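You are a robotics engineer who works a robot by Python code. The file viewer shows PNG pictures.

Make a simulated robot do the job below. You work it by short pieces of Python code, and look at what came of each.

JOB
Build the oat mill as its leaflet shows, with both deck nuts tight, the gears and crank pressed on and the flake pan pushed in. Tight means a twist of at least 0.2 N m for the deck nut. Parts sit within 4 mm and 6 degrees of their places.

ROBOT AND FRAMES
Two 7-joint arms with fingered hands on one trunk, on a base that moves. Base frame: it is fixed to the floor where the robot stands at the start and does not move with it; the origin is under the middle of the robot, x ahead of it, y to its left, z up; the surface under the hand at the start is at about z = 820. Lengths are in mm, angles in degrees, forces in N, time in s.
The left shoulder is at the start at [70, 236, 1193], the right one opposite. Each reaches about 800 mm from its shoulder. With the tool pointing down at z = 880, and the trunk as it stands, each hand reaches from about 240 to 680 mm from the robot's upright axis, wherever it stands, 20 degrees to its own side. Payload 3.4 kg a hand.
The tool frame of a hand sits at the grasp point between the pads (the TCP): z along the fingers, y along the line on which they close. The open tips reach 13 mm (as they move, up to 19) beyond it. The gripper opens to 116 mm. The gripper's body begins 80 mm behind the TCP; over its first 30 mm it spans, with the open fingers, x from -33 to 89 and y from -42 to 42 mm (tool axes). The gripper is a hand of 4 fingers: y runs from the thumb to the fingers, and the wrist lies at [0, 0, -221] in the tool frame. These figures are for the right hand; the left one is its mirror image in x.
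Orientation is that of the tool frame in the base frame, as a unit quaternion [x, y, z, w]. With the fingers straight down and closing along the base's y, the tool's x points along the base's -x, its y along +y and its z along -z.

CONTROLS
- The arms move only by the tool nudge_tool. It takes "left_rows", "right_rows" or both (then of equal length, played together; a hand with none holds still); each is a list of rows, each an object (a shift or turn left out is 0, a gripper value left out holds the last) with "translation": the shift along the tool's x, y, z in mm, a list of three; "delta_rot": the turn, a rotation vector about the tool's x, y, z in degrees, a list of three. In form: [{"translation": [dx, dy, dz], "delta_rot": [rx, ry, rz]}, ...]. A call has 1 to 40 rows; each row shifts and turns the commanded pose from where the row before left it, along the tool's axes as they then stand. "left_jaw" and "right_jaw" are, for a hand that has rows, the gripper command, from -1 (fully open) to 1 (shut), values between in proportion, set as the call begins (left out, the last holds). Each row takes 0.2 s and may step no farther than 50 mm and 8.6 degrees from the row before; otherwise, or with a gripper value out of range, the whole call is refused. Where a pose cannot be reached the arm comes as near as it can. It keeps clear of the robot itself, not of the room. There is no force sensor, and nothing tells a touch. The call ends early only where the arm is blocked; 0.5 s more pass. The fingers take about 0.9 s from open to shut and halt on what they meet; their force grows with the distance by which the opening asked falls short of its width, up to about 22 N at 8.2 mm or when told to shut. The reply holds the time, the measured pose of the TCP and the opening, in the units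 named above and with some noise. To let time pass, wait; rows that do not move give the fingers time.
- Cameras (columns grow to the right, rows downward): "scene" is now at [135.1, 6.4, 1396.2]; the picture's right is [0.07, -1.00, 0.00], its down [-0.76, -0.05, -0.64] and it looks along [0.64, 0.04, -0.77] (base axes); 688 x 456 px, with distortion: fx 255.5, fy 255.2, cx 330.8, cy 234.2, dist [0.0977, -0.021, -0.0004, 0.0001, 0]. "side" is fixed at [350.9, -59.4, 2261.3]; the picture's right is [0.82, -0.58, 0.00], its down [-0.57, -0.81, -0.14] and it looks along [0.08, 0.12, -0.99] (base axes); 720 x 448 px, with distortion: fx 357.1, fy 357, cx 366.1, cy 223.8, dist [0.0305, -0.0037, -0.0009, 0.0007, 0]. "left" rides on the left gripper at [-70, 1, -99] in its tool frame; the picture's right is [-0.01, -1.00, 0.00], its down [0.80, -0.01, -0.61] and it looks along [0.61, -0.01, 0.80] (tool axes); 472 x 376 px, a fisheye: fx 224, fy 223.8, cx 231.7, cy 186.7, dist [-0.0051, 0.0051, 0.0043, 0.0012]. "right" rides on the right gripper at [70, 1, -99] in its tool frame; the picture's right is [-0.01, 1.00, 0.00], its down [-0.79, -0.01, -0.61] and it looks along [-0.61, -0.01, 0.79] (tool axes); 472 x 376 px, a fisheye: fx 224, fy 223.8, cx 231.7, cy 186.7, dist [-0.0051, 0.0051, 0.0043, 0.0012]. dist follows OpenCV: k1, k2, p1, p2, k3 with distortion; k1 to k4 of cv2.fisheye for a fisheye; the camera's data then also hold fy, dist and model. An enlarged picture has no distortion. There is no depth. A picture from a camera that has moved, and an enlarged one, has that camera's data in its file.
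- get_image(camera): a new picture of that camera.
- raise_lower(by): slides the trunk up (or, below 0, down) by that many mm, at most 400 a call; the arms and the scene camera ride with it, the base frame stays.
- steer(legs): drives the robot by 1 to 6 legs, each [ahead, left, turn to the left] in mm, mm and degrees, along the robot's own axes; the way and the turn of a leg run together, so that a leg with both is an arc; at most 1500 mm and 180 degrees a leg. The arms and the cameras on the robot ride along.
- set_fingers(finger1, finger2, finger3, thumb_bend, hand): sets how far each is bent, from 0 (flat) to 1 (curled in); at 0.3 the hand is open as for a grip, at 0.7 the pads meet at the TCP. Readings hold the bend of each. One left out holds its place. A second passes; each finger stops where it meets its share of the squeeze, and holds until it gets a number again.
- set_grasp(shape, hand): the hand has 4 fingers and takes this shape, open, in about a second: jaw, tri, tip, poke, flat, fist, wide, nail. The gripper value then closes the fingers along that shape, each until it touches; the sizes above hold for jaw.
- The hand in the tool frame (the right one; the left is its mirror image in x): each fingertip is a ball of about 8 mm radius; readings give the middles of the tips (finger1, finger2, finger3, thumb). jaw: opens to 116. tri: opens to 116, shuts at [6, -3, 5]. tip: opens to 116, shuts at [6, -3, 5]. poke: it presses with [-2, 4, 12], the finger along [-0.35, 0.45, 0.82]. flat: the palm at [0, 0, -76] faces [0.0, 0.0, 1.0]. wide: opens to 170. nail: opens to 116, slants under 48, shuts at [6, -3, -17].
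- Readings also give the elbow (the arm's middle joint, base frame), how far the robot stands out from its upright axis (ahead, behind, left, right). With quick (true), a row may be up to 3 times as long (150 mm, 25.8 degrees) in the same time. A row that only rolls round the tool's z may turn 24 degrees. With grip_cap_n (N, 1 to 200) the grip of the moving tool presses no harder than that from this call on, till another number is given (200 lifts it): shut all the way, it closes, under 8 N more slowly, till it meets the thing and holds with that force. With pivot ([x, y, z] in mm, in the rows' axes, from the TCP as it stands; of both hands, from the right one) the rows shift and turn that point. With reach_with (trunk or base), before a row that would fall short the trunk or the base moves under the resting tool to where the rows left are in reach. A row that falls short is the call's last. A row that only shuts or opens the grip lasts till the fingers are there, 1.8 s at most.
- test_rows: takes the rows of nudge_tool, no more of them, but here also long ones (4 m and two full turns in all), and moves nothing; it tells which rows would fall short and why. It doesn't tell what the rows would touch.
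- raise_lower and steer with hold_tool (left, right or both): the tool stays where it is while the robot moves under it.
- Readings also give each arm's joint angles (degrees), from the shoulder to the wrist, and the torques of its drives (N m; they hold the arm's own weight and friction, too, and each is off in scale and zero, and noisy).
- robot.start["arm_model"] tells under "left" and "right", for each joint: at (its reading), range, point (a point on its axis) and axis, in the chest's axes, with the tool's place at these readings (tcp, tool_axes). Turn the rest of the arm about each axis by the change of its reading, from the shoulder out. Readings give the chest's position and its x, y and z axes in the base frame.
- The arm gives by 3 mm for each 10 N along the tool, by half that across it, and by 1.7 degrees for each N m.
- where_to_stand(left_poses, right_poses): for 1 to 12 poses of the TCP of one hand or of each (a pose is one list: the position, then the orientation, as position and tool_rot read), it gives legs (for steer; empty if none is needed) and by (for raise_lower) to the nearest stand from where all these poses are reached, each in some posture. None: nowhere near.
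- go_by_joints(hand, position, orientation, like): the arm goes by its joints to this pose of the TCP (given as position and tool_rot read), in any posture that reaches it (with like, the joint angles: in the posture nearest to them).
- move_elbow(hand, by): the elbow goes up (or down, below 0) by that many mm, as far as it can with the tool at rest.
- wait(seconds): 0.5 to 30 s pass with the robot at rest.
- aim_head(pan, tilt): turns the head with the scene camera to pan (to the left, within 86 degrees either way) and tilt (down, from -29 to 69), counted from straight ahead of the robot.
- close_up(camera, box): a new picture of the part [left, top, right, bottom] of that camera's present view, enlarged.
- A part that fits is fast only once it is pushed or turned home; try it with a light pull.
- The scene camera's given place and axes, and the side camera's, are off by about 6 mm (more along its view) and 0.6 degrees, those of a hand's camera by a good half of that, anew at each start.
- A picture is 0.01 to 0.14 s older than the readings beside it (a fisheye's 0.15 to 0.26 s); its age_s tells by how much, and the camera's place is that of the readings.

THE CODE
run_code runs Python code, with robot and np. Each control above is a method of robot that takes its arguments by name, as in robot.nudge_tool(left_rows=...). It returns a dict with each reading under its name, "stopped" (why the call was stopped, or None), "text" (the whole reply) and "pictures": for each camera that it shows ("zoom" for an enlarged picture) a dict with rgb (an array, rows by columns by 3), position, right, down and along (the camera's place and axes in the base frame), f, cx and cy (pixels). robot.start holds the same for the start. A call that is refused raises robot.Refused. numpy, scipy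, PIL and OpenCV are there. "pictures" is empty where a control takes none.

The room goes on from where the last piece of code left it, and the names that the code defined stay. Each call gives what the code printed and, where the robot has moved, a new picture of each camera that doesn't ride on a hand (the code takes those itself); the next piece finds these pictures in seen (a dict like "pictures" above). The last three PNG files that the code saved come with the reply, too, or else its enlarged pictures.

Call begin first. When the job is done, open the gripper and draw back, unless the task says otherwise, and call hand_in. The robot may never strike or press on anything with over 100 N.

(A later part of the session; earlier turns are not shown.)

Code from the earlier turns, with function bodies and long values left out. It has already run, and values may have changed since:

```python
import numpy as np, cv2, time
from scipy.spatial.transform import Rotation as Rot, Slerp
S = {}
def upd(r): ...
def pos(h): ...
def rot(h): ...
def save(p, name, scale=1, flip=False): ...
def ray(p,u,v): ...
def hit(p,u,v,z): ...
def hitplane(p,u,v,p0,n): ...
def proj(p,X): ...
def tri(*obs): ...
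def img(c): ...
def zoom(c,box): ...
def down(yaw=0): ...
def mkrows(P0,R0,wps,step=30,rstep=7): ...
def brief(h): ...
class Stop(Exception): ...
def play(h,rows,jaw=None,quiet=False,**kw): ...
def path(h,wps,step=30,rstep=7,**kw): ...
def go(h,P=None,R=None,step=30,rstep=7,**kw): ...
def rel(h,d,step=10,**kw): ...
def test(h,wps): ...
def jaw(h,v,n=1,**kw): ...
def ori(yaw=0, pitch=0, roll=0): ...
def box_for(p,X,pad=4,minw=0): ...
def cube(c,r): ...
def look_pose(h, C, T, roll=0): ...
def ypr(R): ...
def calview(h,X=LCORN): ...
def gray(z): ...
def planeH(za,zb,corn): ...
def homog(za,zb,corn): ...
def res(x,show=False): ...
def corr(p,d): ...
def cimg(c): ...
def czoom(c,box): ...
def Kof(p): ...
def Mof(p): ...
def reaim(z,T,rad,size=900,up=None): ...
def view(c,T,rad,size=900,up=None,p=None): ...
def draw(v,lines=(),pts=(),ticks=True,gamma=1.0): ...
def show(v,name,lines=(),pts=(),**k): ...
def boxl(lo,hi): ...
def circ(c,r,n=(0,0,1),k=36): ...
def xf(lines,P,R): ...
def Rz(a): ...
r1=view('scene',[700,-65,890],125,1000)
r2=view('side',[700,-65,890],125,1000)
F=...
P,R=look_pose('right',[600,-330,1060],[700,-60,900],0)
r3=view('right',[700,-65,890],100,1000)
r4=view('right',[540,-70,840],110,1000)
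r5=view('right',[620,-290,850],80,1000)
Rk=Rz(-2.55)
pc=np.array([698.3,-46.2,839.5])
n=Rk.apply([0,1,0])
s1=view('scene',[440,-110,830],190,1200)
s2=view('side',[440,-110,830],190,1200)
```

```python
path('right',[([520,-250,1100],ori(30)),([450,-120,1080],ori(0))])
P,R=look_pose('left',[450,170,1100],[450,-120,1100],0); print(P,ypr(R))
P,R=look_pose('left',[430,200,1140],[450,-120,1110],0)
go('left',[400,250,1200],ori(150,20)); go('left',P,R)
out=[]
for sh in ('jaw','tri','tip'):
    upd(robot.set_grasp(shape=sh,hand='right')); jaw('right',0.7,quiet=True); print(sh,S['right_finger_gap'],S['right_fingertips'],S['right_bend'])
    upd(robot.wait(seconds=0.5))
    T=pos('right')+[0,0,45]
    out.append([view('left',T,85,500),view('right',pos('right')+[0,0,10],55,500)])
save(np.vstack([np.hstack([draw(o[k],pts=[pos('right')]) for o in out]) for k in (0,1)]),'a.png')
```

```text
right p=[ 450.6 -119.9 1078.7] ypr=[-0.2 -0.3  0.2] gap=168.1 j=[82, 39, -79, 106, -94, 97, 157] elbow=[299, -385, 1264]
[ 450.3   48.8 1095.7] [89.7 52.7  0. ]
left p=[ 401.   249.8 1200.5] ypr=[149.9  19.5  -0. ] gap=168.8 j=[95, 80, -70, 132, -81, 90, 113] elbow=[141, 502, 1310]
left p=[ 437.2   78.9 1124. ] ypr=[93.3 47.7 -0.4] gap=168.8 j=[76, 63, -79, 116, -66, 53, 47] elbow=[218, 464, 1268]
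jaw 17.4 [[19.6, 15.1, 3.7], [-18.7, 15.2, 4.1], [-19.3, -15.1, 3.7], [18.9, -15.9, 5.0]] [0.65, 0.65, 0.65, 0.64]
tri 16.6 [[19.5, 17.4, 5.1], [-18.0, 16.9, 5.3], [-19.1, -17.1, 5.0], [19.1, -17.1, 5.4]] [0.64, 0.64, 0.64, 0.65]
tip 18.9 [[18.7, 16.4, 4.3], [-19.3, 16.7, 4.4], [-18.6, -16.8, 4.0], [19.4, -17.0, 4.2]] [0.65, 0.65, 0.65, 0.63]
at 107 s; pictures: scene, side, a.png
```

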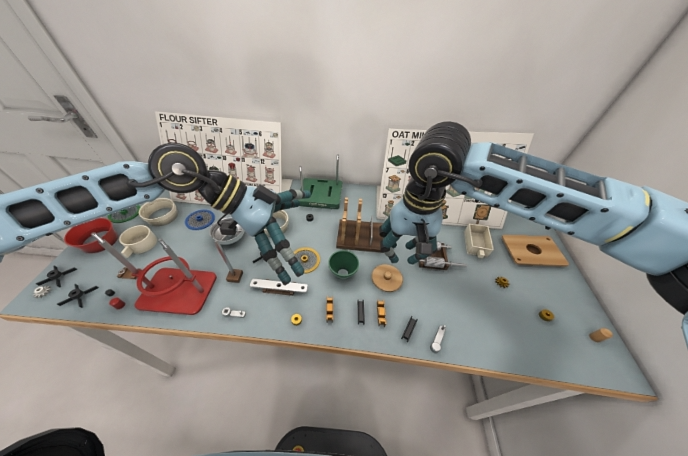

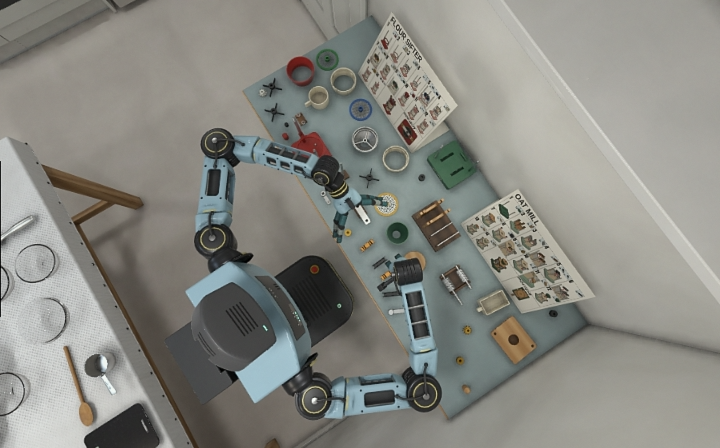

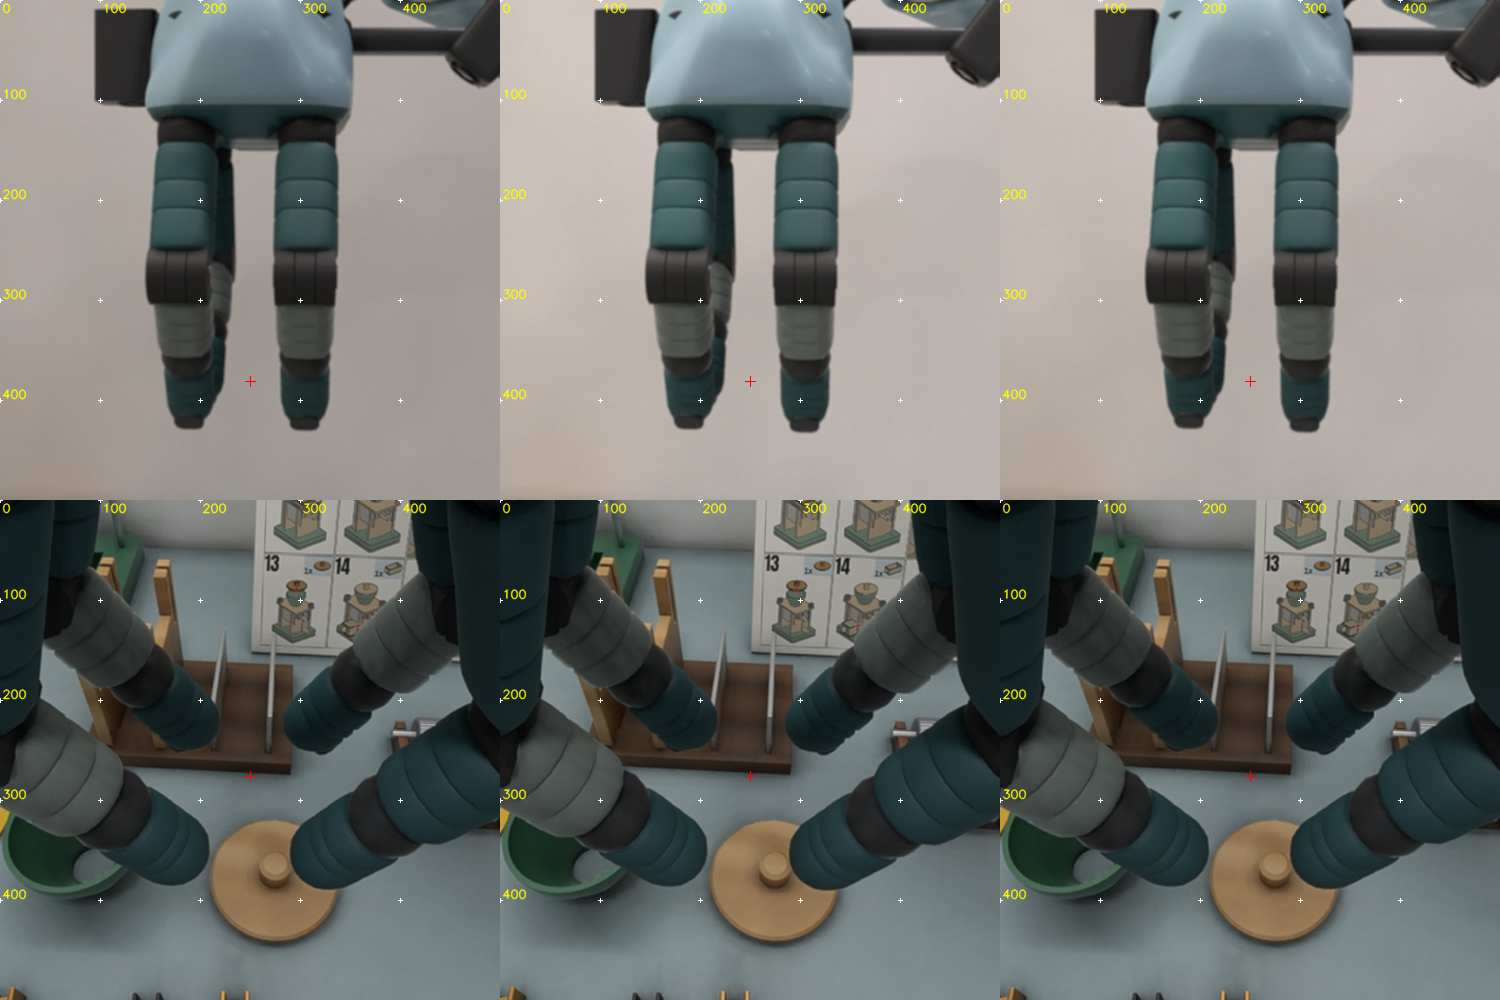

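```python
out=[]
def snap():
    upd(robot.wait(seconds=0.5)); T=pos('right')+[0,0,45]
    out.append([view('left',T,85,400),view('right',pos('right')+[0,0,10],55,400)])
for sh,v in (('tip',1),('nail',0.4),('nail',1)):
    upd(robot.set_grasp(shape=sh,hand='right')); jaw('right',v,quiet=True); print(sh,v,S['right_finger_gap'],S['right_fingertips'],S['right_bend']); snap()
upd(robot.set_grasp(shape='jaw',hand='right'))
for b in (0.0,0.15,0.3,0.45,0.6,0.7):
    r=upd(robot.set_fingers(finger1=b,thumb_bend=b,finger2=0.2,finger3=0.2,hand='right')); print(b,S['right_finger_gap'],S['right_fingertips'],S['right_bend'])
snap()
r=upd(robot.set_fingers(finger1=0.3,thumb_bend=0.3,finger2=1,finger3=1,hand='right')); print(r['text'])
save(np.vstack([np.hstack([draw(o[k],pts=[pos('right')]) for o in out]) for k in (0,1)]),'a.png')
```

```text
tip 1 0.1 [[19.4, 14.0, 4.6], [-19.4, 7.5, 5.6], [-19.0, -6.9, 5.6], [18.7, -3.5, 5.4]] [0.66, 0.7, 0.7, 0.7]
nail 0.4 34.4 [[19.2, 24.9, -16.7], [-18.5, 25.1, -16.9], [-18.9, -25.4, -16.8], [19.2, -23.3, -16.7]] [0.62, 0.62, 0.62, 0.48]
nail 1 0.1 [[19.0, 7.2, -16.5], [-19.2, 6.2, -17.5], [-19.2, -7.3, -17.7], [19.7, -4.2, -16.7]] [0.75, 0.76, 0.76, 0.57]
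0.0 167.6 [[19.4, 90.4, -10.7], [-18.0, 75.9, -0.1], [-19.5, -74.2, -0.2], [18.6, -92.2, -11.0]] [0.01, 0.2, 0.2, 0.04]
0.15 144.8 [[19.2, 80.0, -2.6], [-18.0, 75.9, -0.1], [-19.5, -74.2, -0.2], [19.7, -79.9, -2.3]] [0.15, 0.2, 0.2, 0.16]
0.3 117.3 [[18.5, 66.0, 5.5], [-18.0, 75.9, -0.1], [-19.5, -74.2, -0.2], [19.0, -65.7, 5.4]] [0.3, 0.2, 0.2, 0.3]
0.45 82.1 [[19.4, 53.2, 5.9], [-18.0, 75.9, -0.1], [-19.5, -74.2, -0.2], [19.0, -44.4, 4.8]] [0.39, 0.2, 0.2, 0.45]
0.6 30.2 [[19.4, 23.5, 5.1], [-18.0, 75.9, -0.1], [-19.5, -74.2, -0.2], [19.0, -22.0, 5.0]] [0.6, 0.2, 0.2, 0.6]
0.7 2.5 [[18.9, 9.0, 5.1], [-18.0, 75.9, -0.1], [-19.5, -74.2, -0.2], [19.0, -8.1, 4.7]] [0.69, 0.2, 0.2, 0.7]
clock: 132.0
left_position: [437.3, 79.4, 1123.6]
left_tool_rot: [0.666, -0.627, 0.296, 0.275]
left_finger_gap: 168.8
left_shape: wide
left_bend: [0.0, 0.0, 0.0, 0.0]
left_fingertips: [[-18.7, 93.3, -12.9], [19.4, 93.3, -13.5], [18.6, -93.1, -13.4], [-18.8, -95.7, -13.6]]
left_joint angles: [76.2, 62.7, -78.6, 116.2, -65.7, 53.5, 46.5]
left_joint torques: [8.13, 1.13, 6.6, 0.13, 0.21, -0.54, 0.05]
left_elbow: [216.4, 464.2, 1269.4]
right_position: [450.4, -120.7, 1077.3]
right_tool_rot: [0.002, 1.0, 0.002, 0.004]
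right_finger_gap: 103.8
right_shape: fingers
right_bend: [0.39, 0.54, 0.54, 0.31]
right_fingertips: [[19.3, 53.2, 6.8], [-18.6, 28.9, 10.1], [-19.2, -29.8, 11.5], [18.8, -65.8, 4.4]]
right_joint angles: [81.0, 39.1, -79.0, 106.3, -95.7, 96.5, 156.4]
right_joint torques: [11.55, -0.04, 6.49, -0.13, -0.04, 0.08, -0.01]
right_elbow: [298.6, -385.8, 1267.0]
trunk travel left (down, up): [-805.0, 135.0]
robot x, y, heading: [-0.1, 1.9, -0.1]
stands out: [543.0, 263.0, 535.0, 452.0]
chest position: [4.0, 0.4, 1297.8]
chest axes: [[1.0, 0.0, -0.0028], [0.0, 1.0, -0.0004], [0.0028, 0.0004, 1.0]]
head pan, tilt: [4.0, 49.9]
at 132 s; pictures: scene, side, a.png
```

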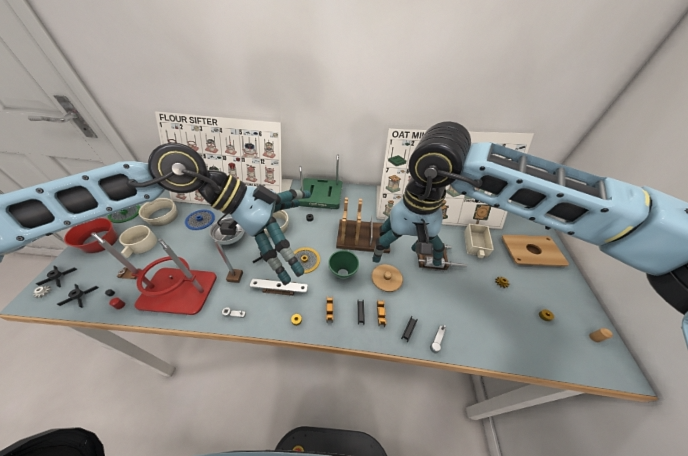

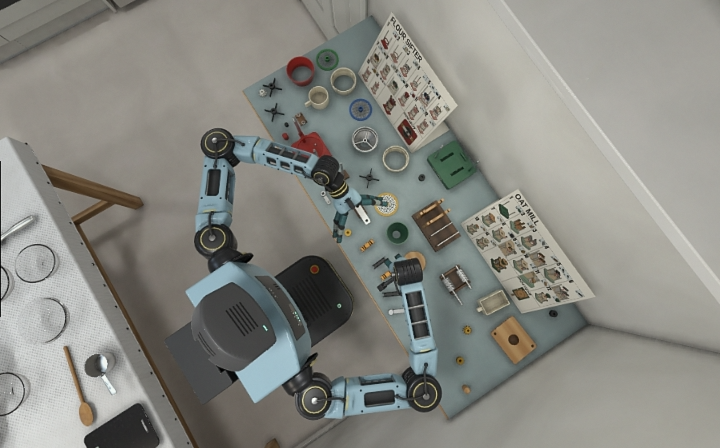

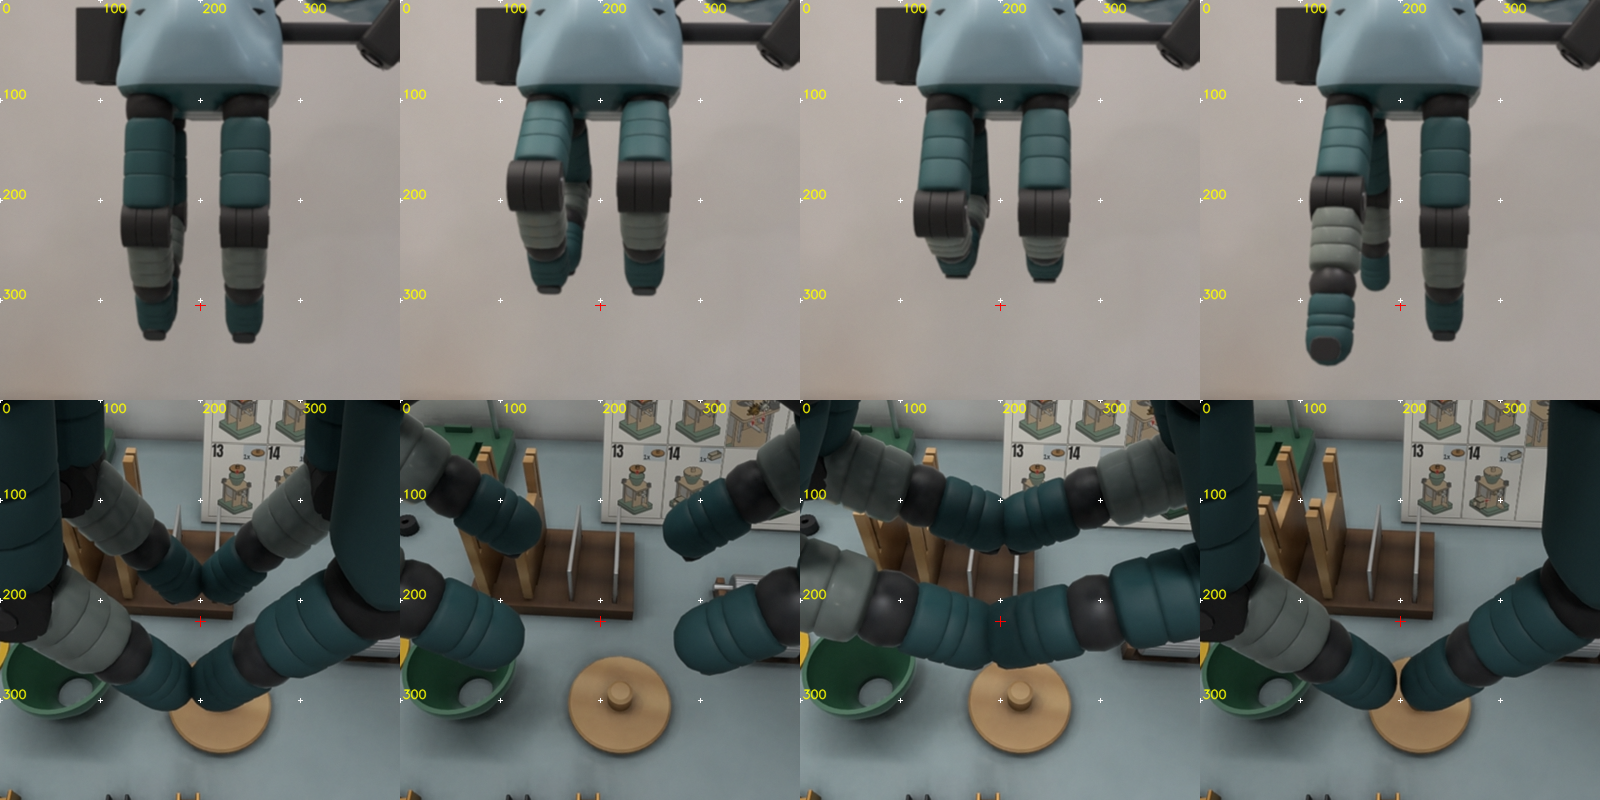

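```python
upd(robot.set_grasp(shape='jaw',hand='right'))
go('right',[440,-120,1080],ori(-90)) if False else go('right',[440,-130,1080],ori(90))
def ortho(v,P,R,x0=0,half=110,zr=(-130,30),s=2.2,axis='x'):
    # picture resampled on the tool plane x=x0 (y to the right, z down)
    W=int(2*half*s);H=int((zr[1]-zr[0])*s)
    g=np.array([[0,0],[W,0],[W,H],[0,H]],np.float32)
    X=np.array([[x0,u/s-half,w/s+zr[0]] for u,w in g]); uv=proj(v,R.apply(X)+P).astype(np.float32)
    a=cv2.warpPerspective(v['rgb'],cv2.getPerspectiveTransform(g,uv),(W,H),flags=cv2.INTER_CUBIC|cv2.WARP_INVERSE_MAP)
    for y in range(-100,101,20): cv2.line(a,(int((y+half)*s),0),(int((y+half)*s),H),(255,255,0) if y else (255,0,0),1)
    for z in range(-120,30,20): cv2.line(a,(0,int((z-zr[0])*s)),(W,int((z-zr[0])*s)),(255,255,0) if z else (255,0,0),1)
    return a
out=[]
for sh,v in (('wide',-0.7),('jaw',-1),('jaw',0),('jaw',0.45),('jaw',0.83),('nail',0.5)):
    if S['right_shape']!=sh: upd(robot.set_grasp(shape=sh,hand='right'))
    jaw('right',v,quiet=True); upd(robot.wait(seconds=0.5)); print(sh,v,S['right_finger_gap'],S['right_fingertips'])
    w=view('left',pos('right')+[0,0,50],125,700); out.append(ortho(w,pos('right'),rot('right'),x0=-19))
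save(np.vstack([np.hstack(out[:3]),np.hstack(out[3:])]),'a.png')
```

```text
right p=[ 439.3 -128.6 1081.1] ypr=[90.2  0.2  0.2] gap=115.9 j=[82, 41, -80, 109, -94, 97, 67] elbow=[292, -395, 1273]
wide -0.7 145.2 [[18.7, 80.8, -3.9], [-18.9, 80.1, -3.4], [-19.2, -79.8, -3.9], [19.6, -79.6, -4.3]]
jaw -1 115.9 [[18.5, 65.8, 4.4], [-18.6, 65.0, 4.3], [-18.7, -66.9, 4.5], [19.1, -65.6, 4.2]]
jaw 0 57.7 [[19.0, 37.4, 4.6], [-19.2, 36.5, 4.8], [-18.7, -36.8, 5.2], [18.7, -36.2, 5.5]]
jaw 0.45 30.0 [[18.6, 23.7, 4.8], [-19.4, 23.9, 4.6], [-19.1, -24.7, 5.3], [18.8, -24.3, 5.4]]
jaw 0.83 11.0 [[19.5, 13.5, 3.5], [-18.8, 12.7, 4.4], [-18.6, -13.9, 4.6], [18.9, -12.6, 3.8]]
nail 0.5 28.7 [[19.6, 22.9, -17.1], [-18.9, 22.2, -17.2], [-19.0, -23.0, -17.1], [19.1, -22.0, -16.5]]
at 150 s; pictures: scene, side, a.png
```

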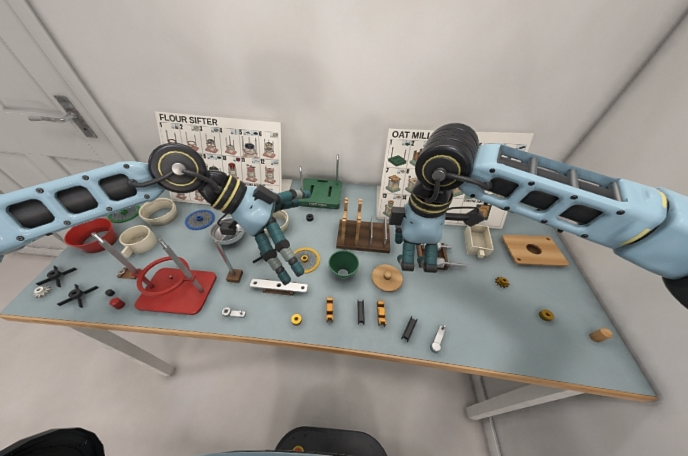

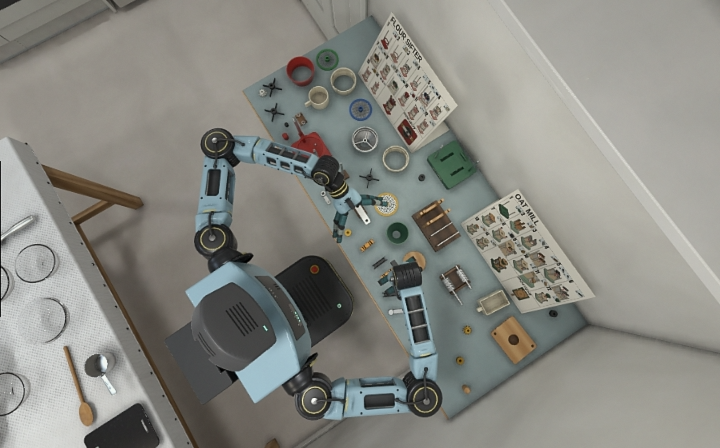

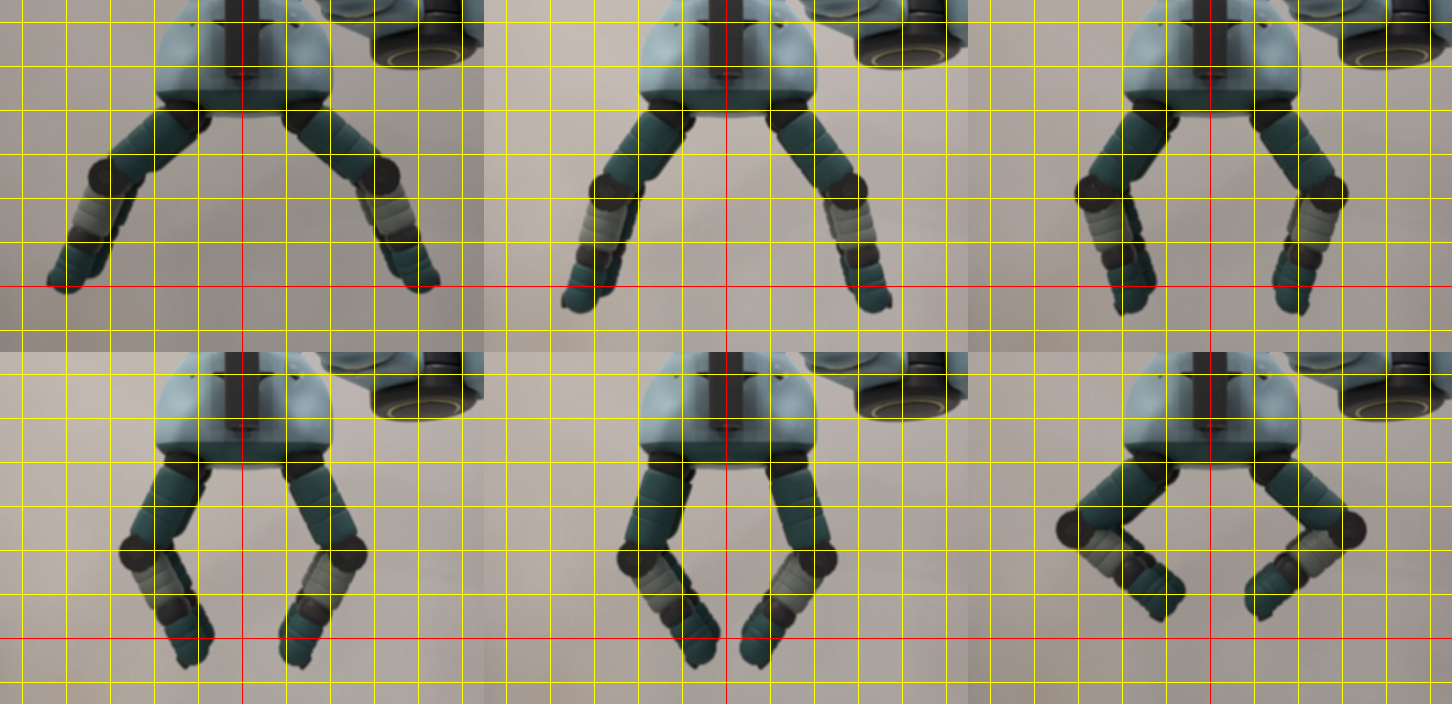

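```python
upd(robot.set_grasp(shape='jaw',hand='right'))
go('left',[400,250,1200],ori(150,20))
go('right',[480,-200,1100],ori(150))
p=cimg('right'); save(p,'a.png',2,flip=True)
q=down(0).as_quat().tolist()
for h in ('left','right'):
    r=robot.where_to_stand(**{h+'_poses':[[897,98,845]+ori(0 if h=='right' else 180).as_quat().tolist()]}); print(r['text'])
print(robot.start['arm_model']['right']['point'])
```

```text
left p=[ 402.  251. 1202.] ypr=[149.8  20.3   0. ] gap=168.8 j=[95, 81, -71, 132, -81, 88, 112] elbow=[140, 499, 1315]
right p=[ 479.3 -201.6 1100.3] ypr=[150.    0.    0.1] gap=116.0 j=[84, 49, -78, 102, -93, 98, -7] elbow=[273, -420, 1280]
legs: [[300.0, 0.0, 0.0], [0.0, 0.0, -30.0]]
by: -100.0
legs: [[300.0, 150.0, 0.0], [0.0, 0.0, 30.0]]
by: -100.0
[[66.3, -169.8, 0.2], [66.3, -236.7, 0.2], [135.4, -278.7, 14.1], [309.0, -352.8, 57.0], [383.9, -297.9, 97.2], [495.9, -143.2, 175.5], [496.2, -143.2, 120.5]]
at 156 s; pictures: scene, side, a.png
```

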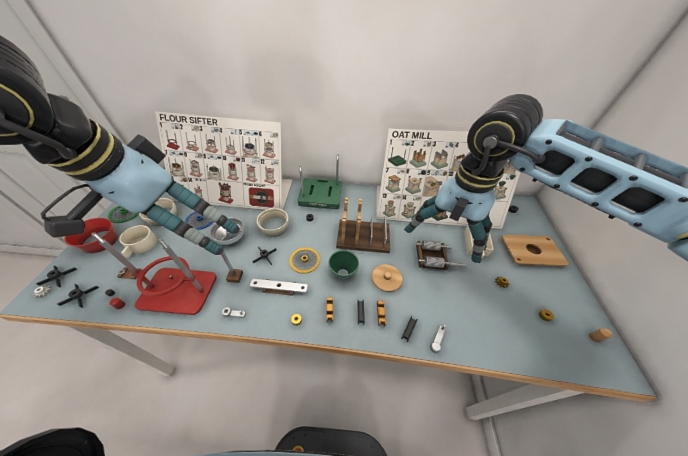

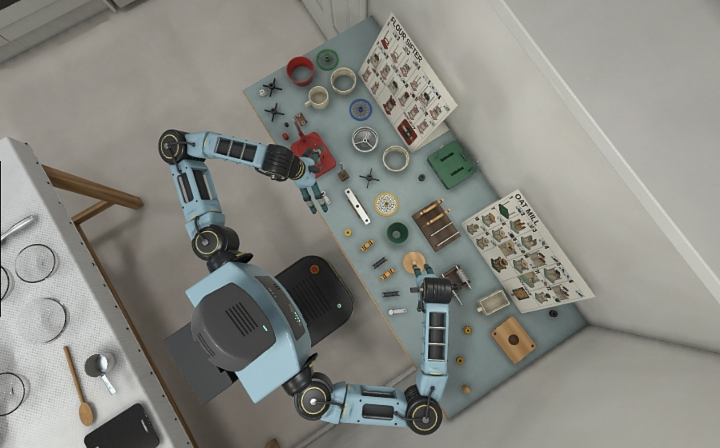

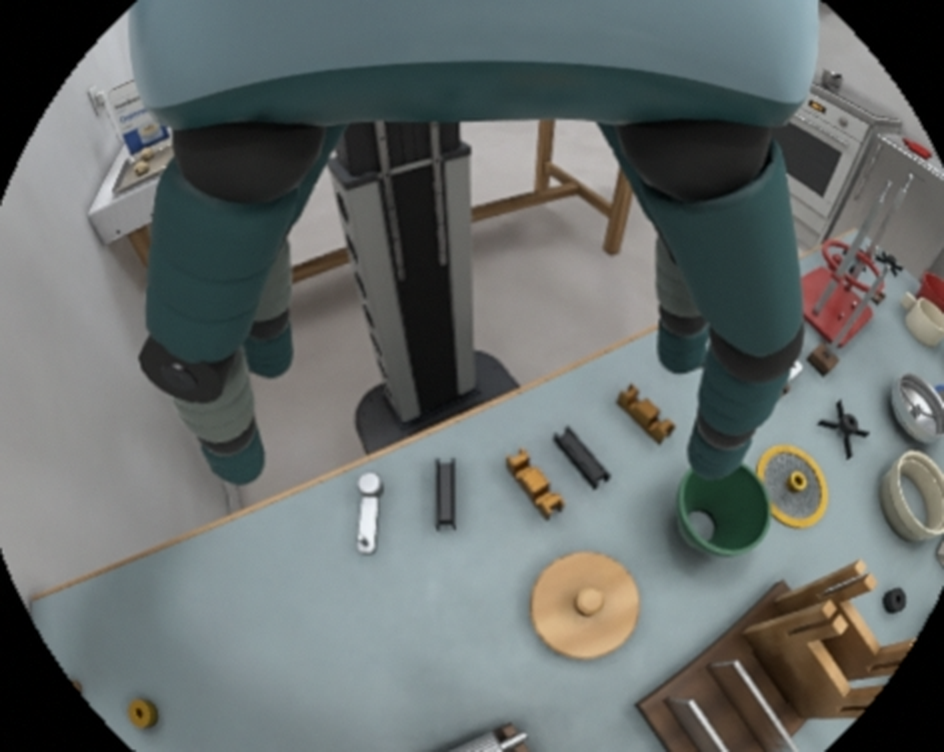

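```python
go('right',[450,-200,1100],ori(150,-22))
upd(robot.set_grasp(shape='wide',hand='right'))
p=cimg('right'); v=view('right',[0,0,1000],400,900,p=p)
lines=[[np.array([[x,0,z],[x,0,z+0.1]]) for x in(0,) for z in (820,)]]
show(v,'a.png',lines=[[np.array([[x,-150,820],[x,150,820]]) for x in (-100,0,100)],[np.array([[100,-150,z],[100,150,z]]) for z in (1000,1100,1200)]])
```

```text
right p=[ 449.3 -200.1 1099.4] ypr=[149.8 -22.    0.2] gap=116.0 j=[80, 48, -76, 90, -75, 103, -15] elbow=[274, -420, 1275]
at 158 s; pictures: scene, side, a.png
```

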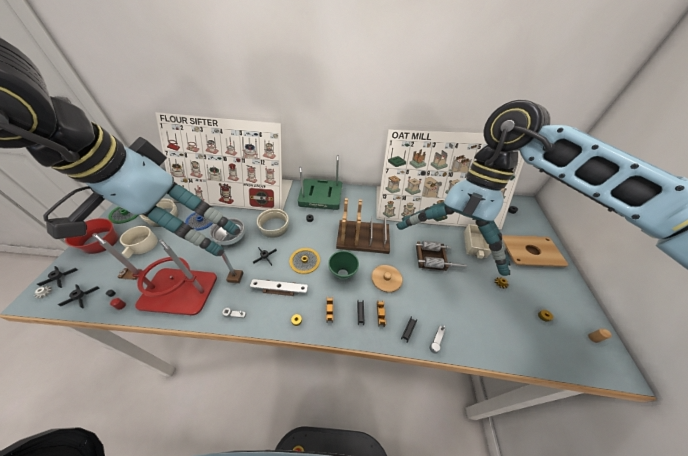

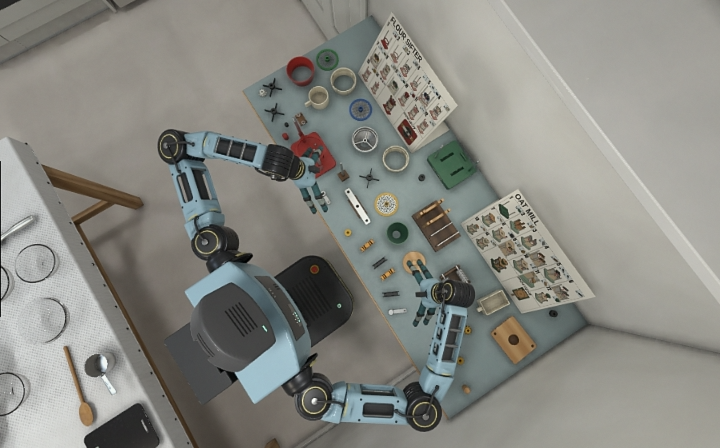

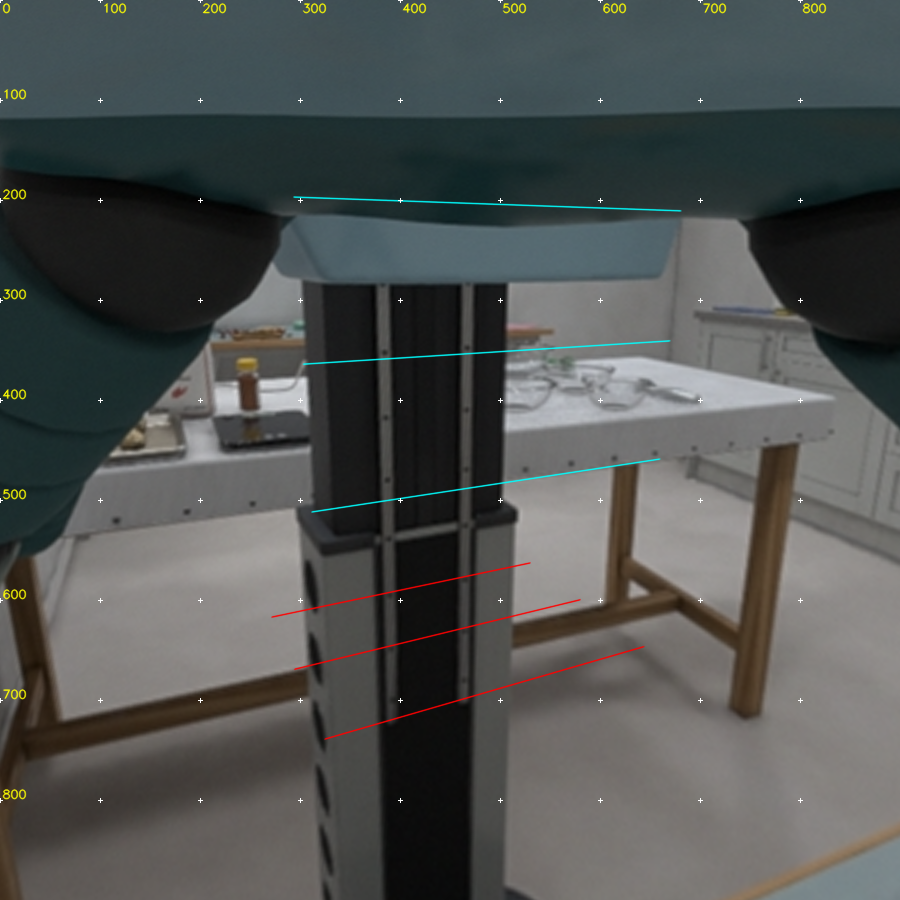

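```python
go('right',[420,-230,1150],ori(60))
go('left',[330,330,1270],ori(180,15))
sc=cimg('scene'); sd=cimg('side')
print('other table',hit(sd,30,140,800),hit(sd,180,448,800),'leg',hit(sd,138,205,0))
print('right wall',hit(sd,590,325,820),hit(sd,450,420,820))
a=view('scene',[480,400,930],190,700); b=view('side',[480,400,930],190,700); show([a,b],'a.png')
```

```text
right p=[ 419.9 -229.5 1148.4] ypr=[60.4 -0.5 -0. ] gap=168.4 j=[88, 61, -76, 117, -85, 101, 86] elbow=[229, -463, 1306]
left p=[ 329.3  330.3 1269.3] ypr=[180.   14.7  -0.1] gap=168.8 j=[98, 90, -56, 132, -71, 110, 135] elbow=[92, 509, 1317]
other table [-468.6 1192.8  800. ] [-579.9 -189.7  800. ] leg [-576.7 1125.9    0. ]
right wall [ 953.8 -720.9  820. ] [ 302.4 -687.4  820. ]
at 163 s; pictures: scene, side, a.png
```

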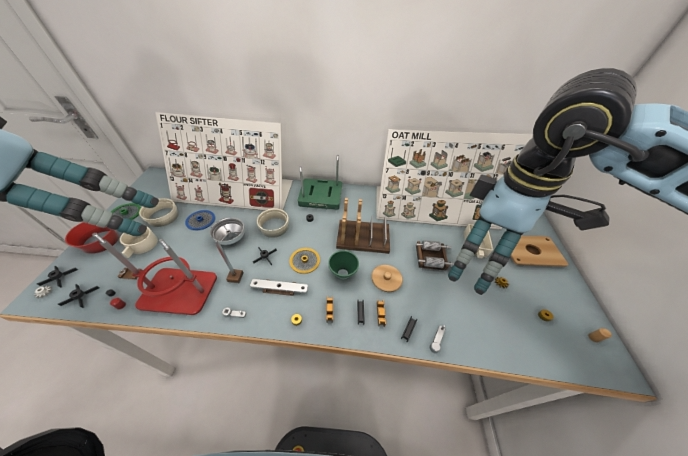

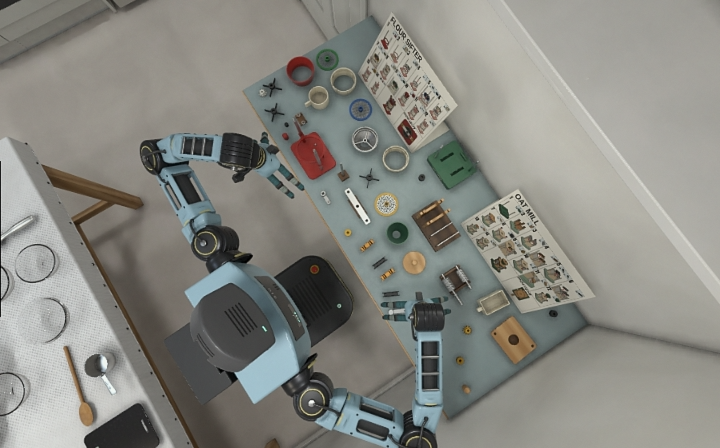

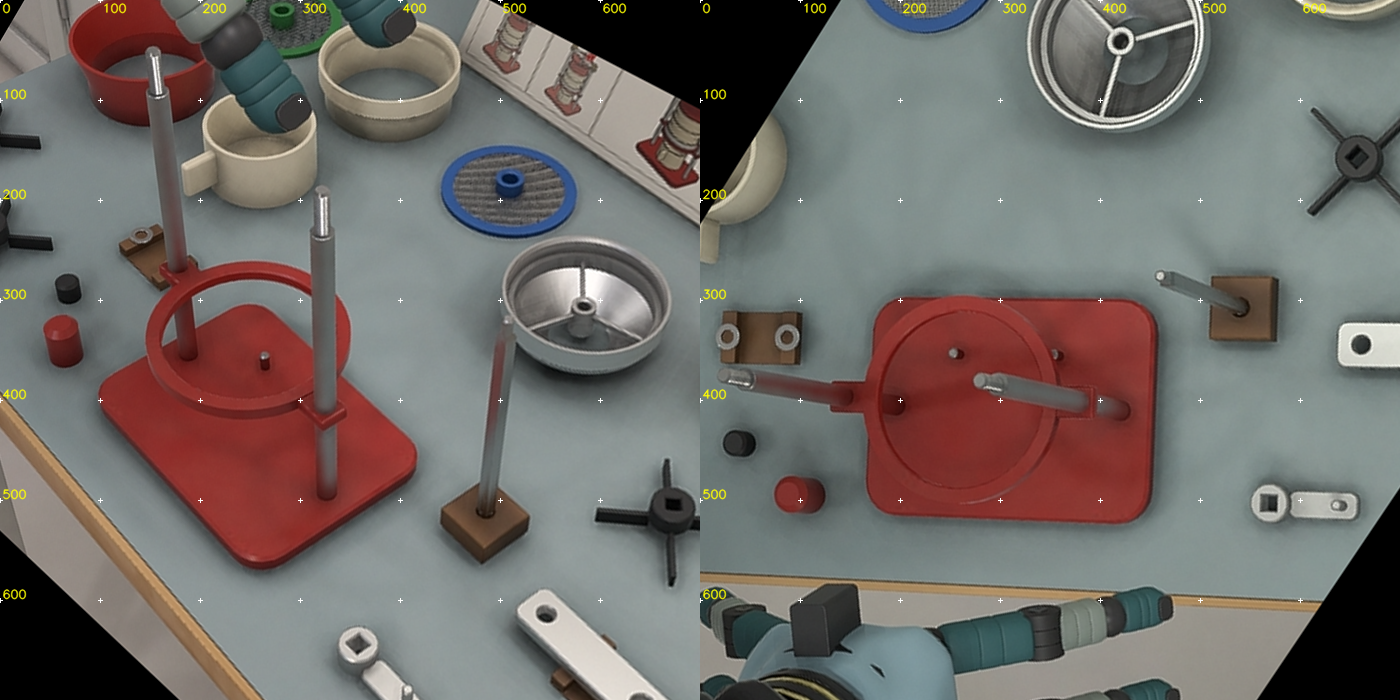

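```python
print(tri((a,153,49),(b,724-700,375)),tri((a,322,189),(b,979-700,380)),tri((a,508,318),(b,1161-700,276)))
def rob(): return np.array(S['robot x, y, heading'],float)
def drive(x,y,hd,**kw):
    r0=rob(); d=Rz(-r0[2]).apply([x-r0[0],y-r0[1],0])
    legs=[]
    if np.hypot(d[0],d[1])>3: legs.append([float(d[0]),float(d[1]),0])
    if abs(hd-r0[2])>0.7: legs.append([0,0,float(hd-r0[2])])
    r=upd(robot.steer(legs=legs,**kw)); print('robot',rob(),r['stopped'],'out',S['stands out']); print(brief('right')); print(brief('left'))
    if r['stopped']: raise Stop(r['stopped'])
drive(320,200,12)
```

```text
(array([ 458.9,  527.3, 1068.5]), [0.3, 0.3]) (array([ 452.9,  388.9, 1067.5]), [0.0, 0.0]) (array([509.1, 316.3, 999.5]), [0.3, 0.3])
robot [319.2 196.8  11.9] None out [521.0, 263.0, 575.0, 531.0]
right p=[ 775.6   59.4 1148.6] ypr=[72.  -0.5  0.1] gap=168.4 j=[88, 61, -74, 116, -85, 102, 86] elbow=[637, -206, 1303]
left p=[ 571.6  589.2 1269.8] ypr=[-168.2   14.7    0. ] gap=168.8 j=[99, 91, -56, 132, -70, 110, 135] elbow=[302, 714, 1321]
at 167 s; pictures: scene, side
```

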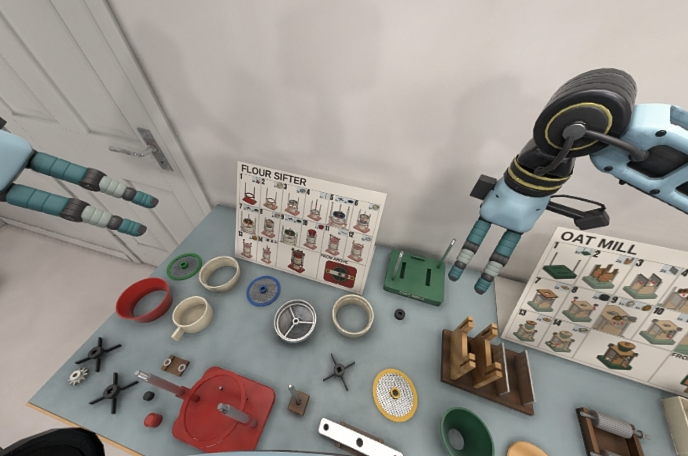

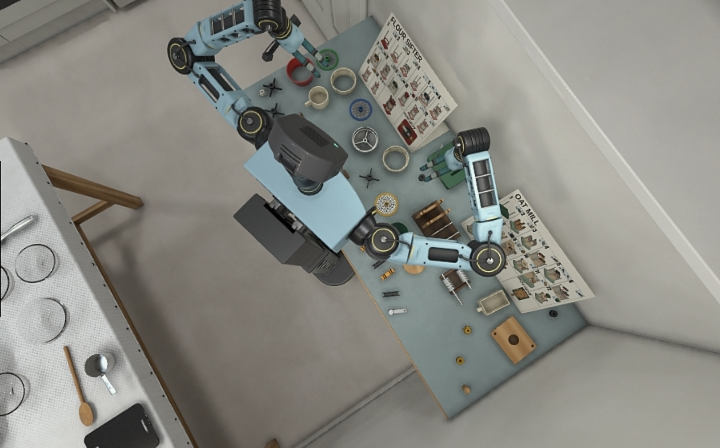

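```python
src6 = r'''
def rrect(a,b,r,z):
    P=[]
    for (sx,sy,t0) in ((1,1,0),(-1,1,90),(-1,-1,180),(1,-1,270)):
        for t in np.radians(np.linspace(t0,t0+90,6)): P.append([sx*(a-r)+r*np.cos(t),sy*(b-r)+r*np.sin(t),z])
    return np.array(P+P[:1])
def rect(c,a,b): return np.array(c,float)+np.array([[-a,-b,0],[a,-b,0],[a,b,0],[-a,b,0],[-a,-b,0]])
# base frame: origin in the middle of its top face; x to the pan stop
BASE=[rrect(69,79,10,0),rect([0,36,0],31,6),rect([0,-36,0],31,6),circ([-42,60,134.5],3),circ([42,-60,134.5],3),circ([-42,60,0],4),circ([42,-60,0],4),rect([55,0,9.7],2.5,20)]
def prism(poly,t):
    poly=np.array(poly,float);a=np.c_[poly[:,0],np.full(len(poly),-t/2),poly[:,1]];b=a+[0,t,0]
    return [np.vstack([a,a[:1]]),np.vstack([b,b[:1]])]+[np.array([p,q]) for p,q in zip(a,b)]
_h=[(30,-14),(30,0),(51.7,0),(51.7,110),(43.7,110),(43.7,56.3),(37.9,56.3),(37.9,110),(28.2,110),(28.2,73.5)]
PLATE=prism(_h+[(-x,z) for x,z in _h[::-1]],10)
def fit(obs,P0,R0,free='xyzabc',verbose=True):
    # obs: (view,(u,v),model point)
    idx=['xyzabc'.index(c) for c in free]
    def un(q):
        x=np.zeros(6);x[idx]=q;return np.array(P0,float)+x[:3],Rot.from_rotvec(x[3:],degrees=True)*R0
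    def f(q):
        P,R=un(q);o=[]
        for v,uv,m in obs:
            X=P+R.apply(m);o.append((proj(v,X)[0]-uv)/v['f']*np.linalg.norm(X-v['position']))
        return np.concatenate(o)
    from scipy.optimize import least_squares
    s=least_squares(f,np.zeros(len(idx)));P,R=un(s.x)
    if verbose: print('fit',P,R.as_euler('ZYX',degrees=True),'res',np.linalg.norm(f(s.x).reshape(-1,2),axis=1))
    return P,R
def rob(): return np.array(S['robot x, y, heading'],float)
def drive(x,y,hd,**kw):
    r0=rob(); d=Rz(-r0[2]).apply([x-r0[0],y-r0[1],0])
    legs=[]
    if np.hypot(d[0],d[1])>3: legs.append([float(d[0]),float(d[1]),0])
    if abs(hd-r0[2])>0.7: legs.append([0,0,float(hd-r0[2])])
    r=upd(robot.steer(legs=legs,**kw)); print('robot',rob(),r['stopped'],'out',S['stands out']); print(brief('right')); print(brief('left'))
    if r['stopped']: raise Stop(r['stopped'])
'''
open('h6.py','w').write(src6); exec(src6)
BP=np.array([897.2,98.0,850.5]); BR=Rz(-2.3)
go('right',[800,60,1130],ori(-2.3))
a=view('right',BP+[0,0,40],125,750); b=view('scene',BP+[0,0,40],125,750)
show([a,b],'a.png',[xf(BASE,BP,BR)])
test('right',[([897,98,1050],ori(-2.3)),([897,98,850],ori(-2.3))])
print(S['chest position'])
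```

```text
right p=[ 800.9   59.6 1130. ] ypr=[-2.2  0.2  0.2] gap=168.4 j=[85, 58, -75, 111, -88, 101, 156] elbow=[643, -196, 1297]
8 rows: every row is in reach
right fingertips at the last pose, as now bent (base frame): [[882.0, 191.0, 862.0], [920.0, 191.0, 863.0], [913.0, 5.0, 861.0], [875.0, 3.0, 864.0]]
[322.0, 200.4, 1300.3]
at 170 s; pictures: scene, side, a.png
```

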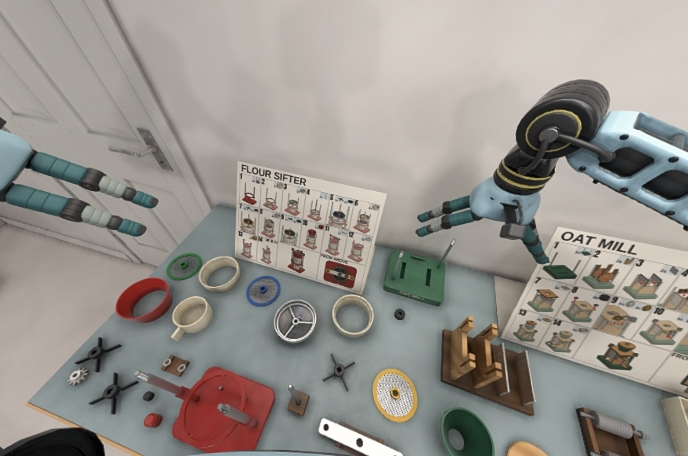

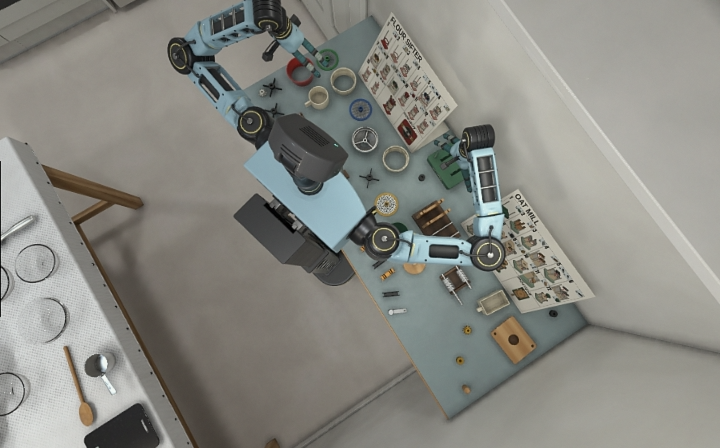

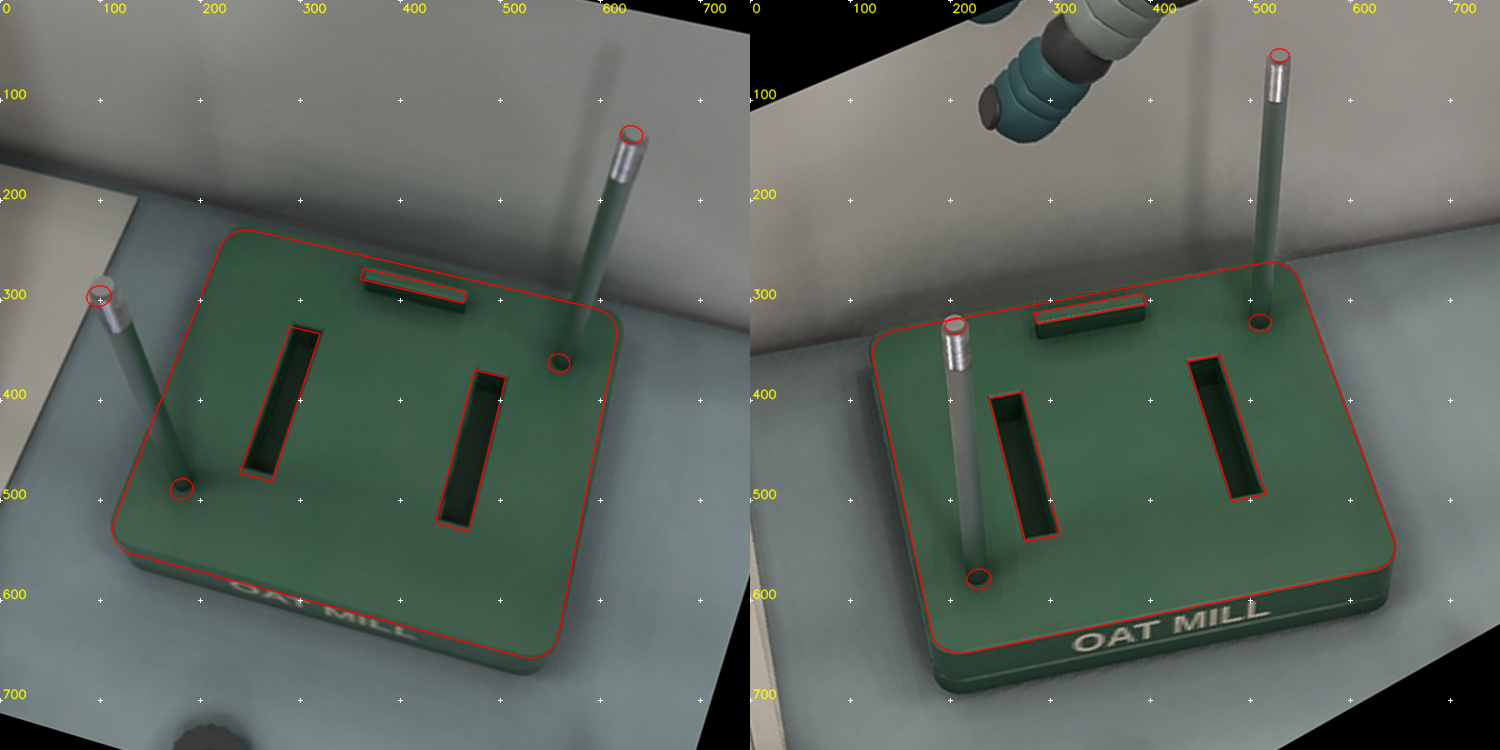

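```python
BASE[0]=rrect(70,80,10,0)
test('right',[([897,98,1050],ori(-2.3)),([897,98,832],ori(-2.3))])
path('right',[([897,98,1060],ori(-2.3)),([897.2,98,900],ori(-2.3))],step=20)
go('right',[897.2,98,862],ori(-2.3),step=10)
print(rot('right').apply(S['right_fingertips'])+pos('right'))
a=view('right',BP+[0,0,0],115,750); b=view('scene',BP+[0,0,60],150,750)
show([a,b],'a.png',[xf(BASE,BP,BR)])
```

```text
8 rows: every row is in reach
right fingertips at the last pose, as now bent (base frame): [[882.0, 191.0, 844.0], [920.0, 191.0, 845.0], [913.0, 5.0, 843.0], [875.0, 3.0, 846.0]]
right p=[899.   95.4 899.4] ypr=[-2.2 -0.  -0.2] gap=168.4 j=[67, 35, -85, 71, -105, 76, 141] elbow=[680, -102, 1201]
right p=[895.   98.6 861.8] ypr=[-2.2 -0.1 -0.2] gap=168.4 j=[64, 32, -86, 66, -107, 72, 140] elbow=[678, -91, 1190]
[[879.6 192.7 873.3]
 [917.6 191.3 874.4]
 [910.    6.8 873.8]
 [873.1   3.1 876.6]]
at 175 s; pictures: scene, side, a.png
```

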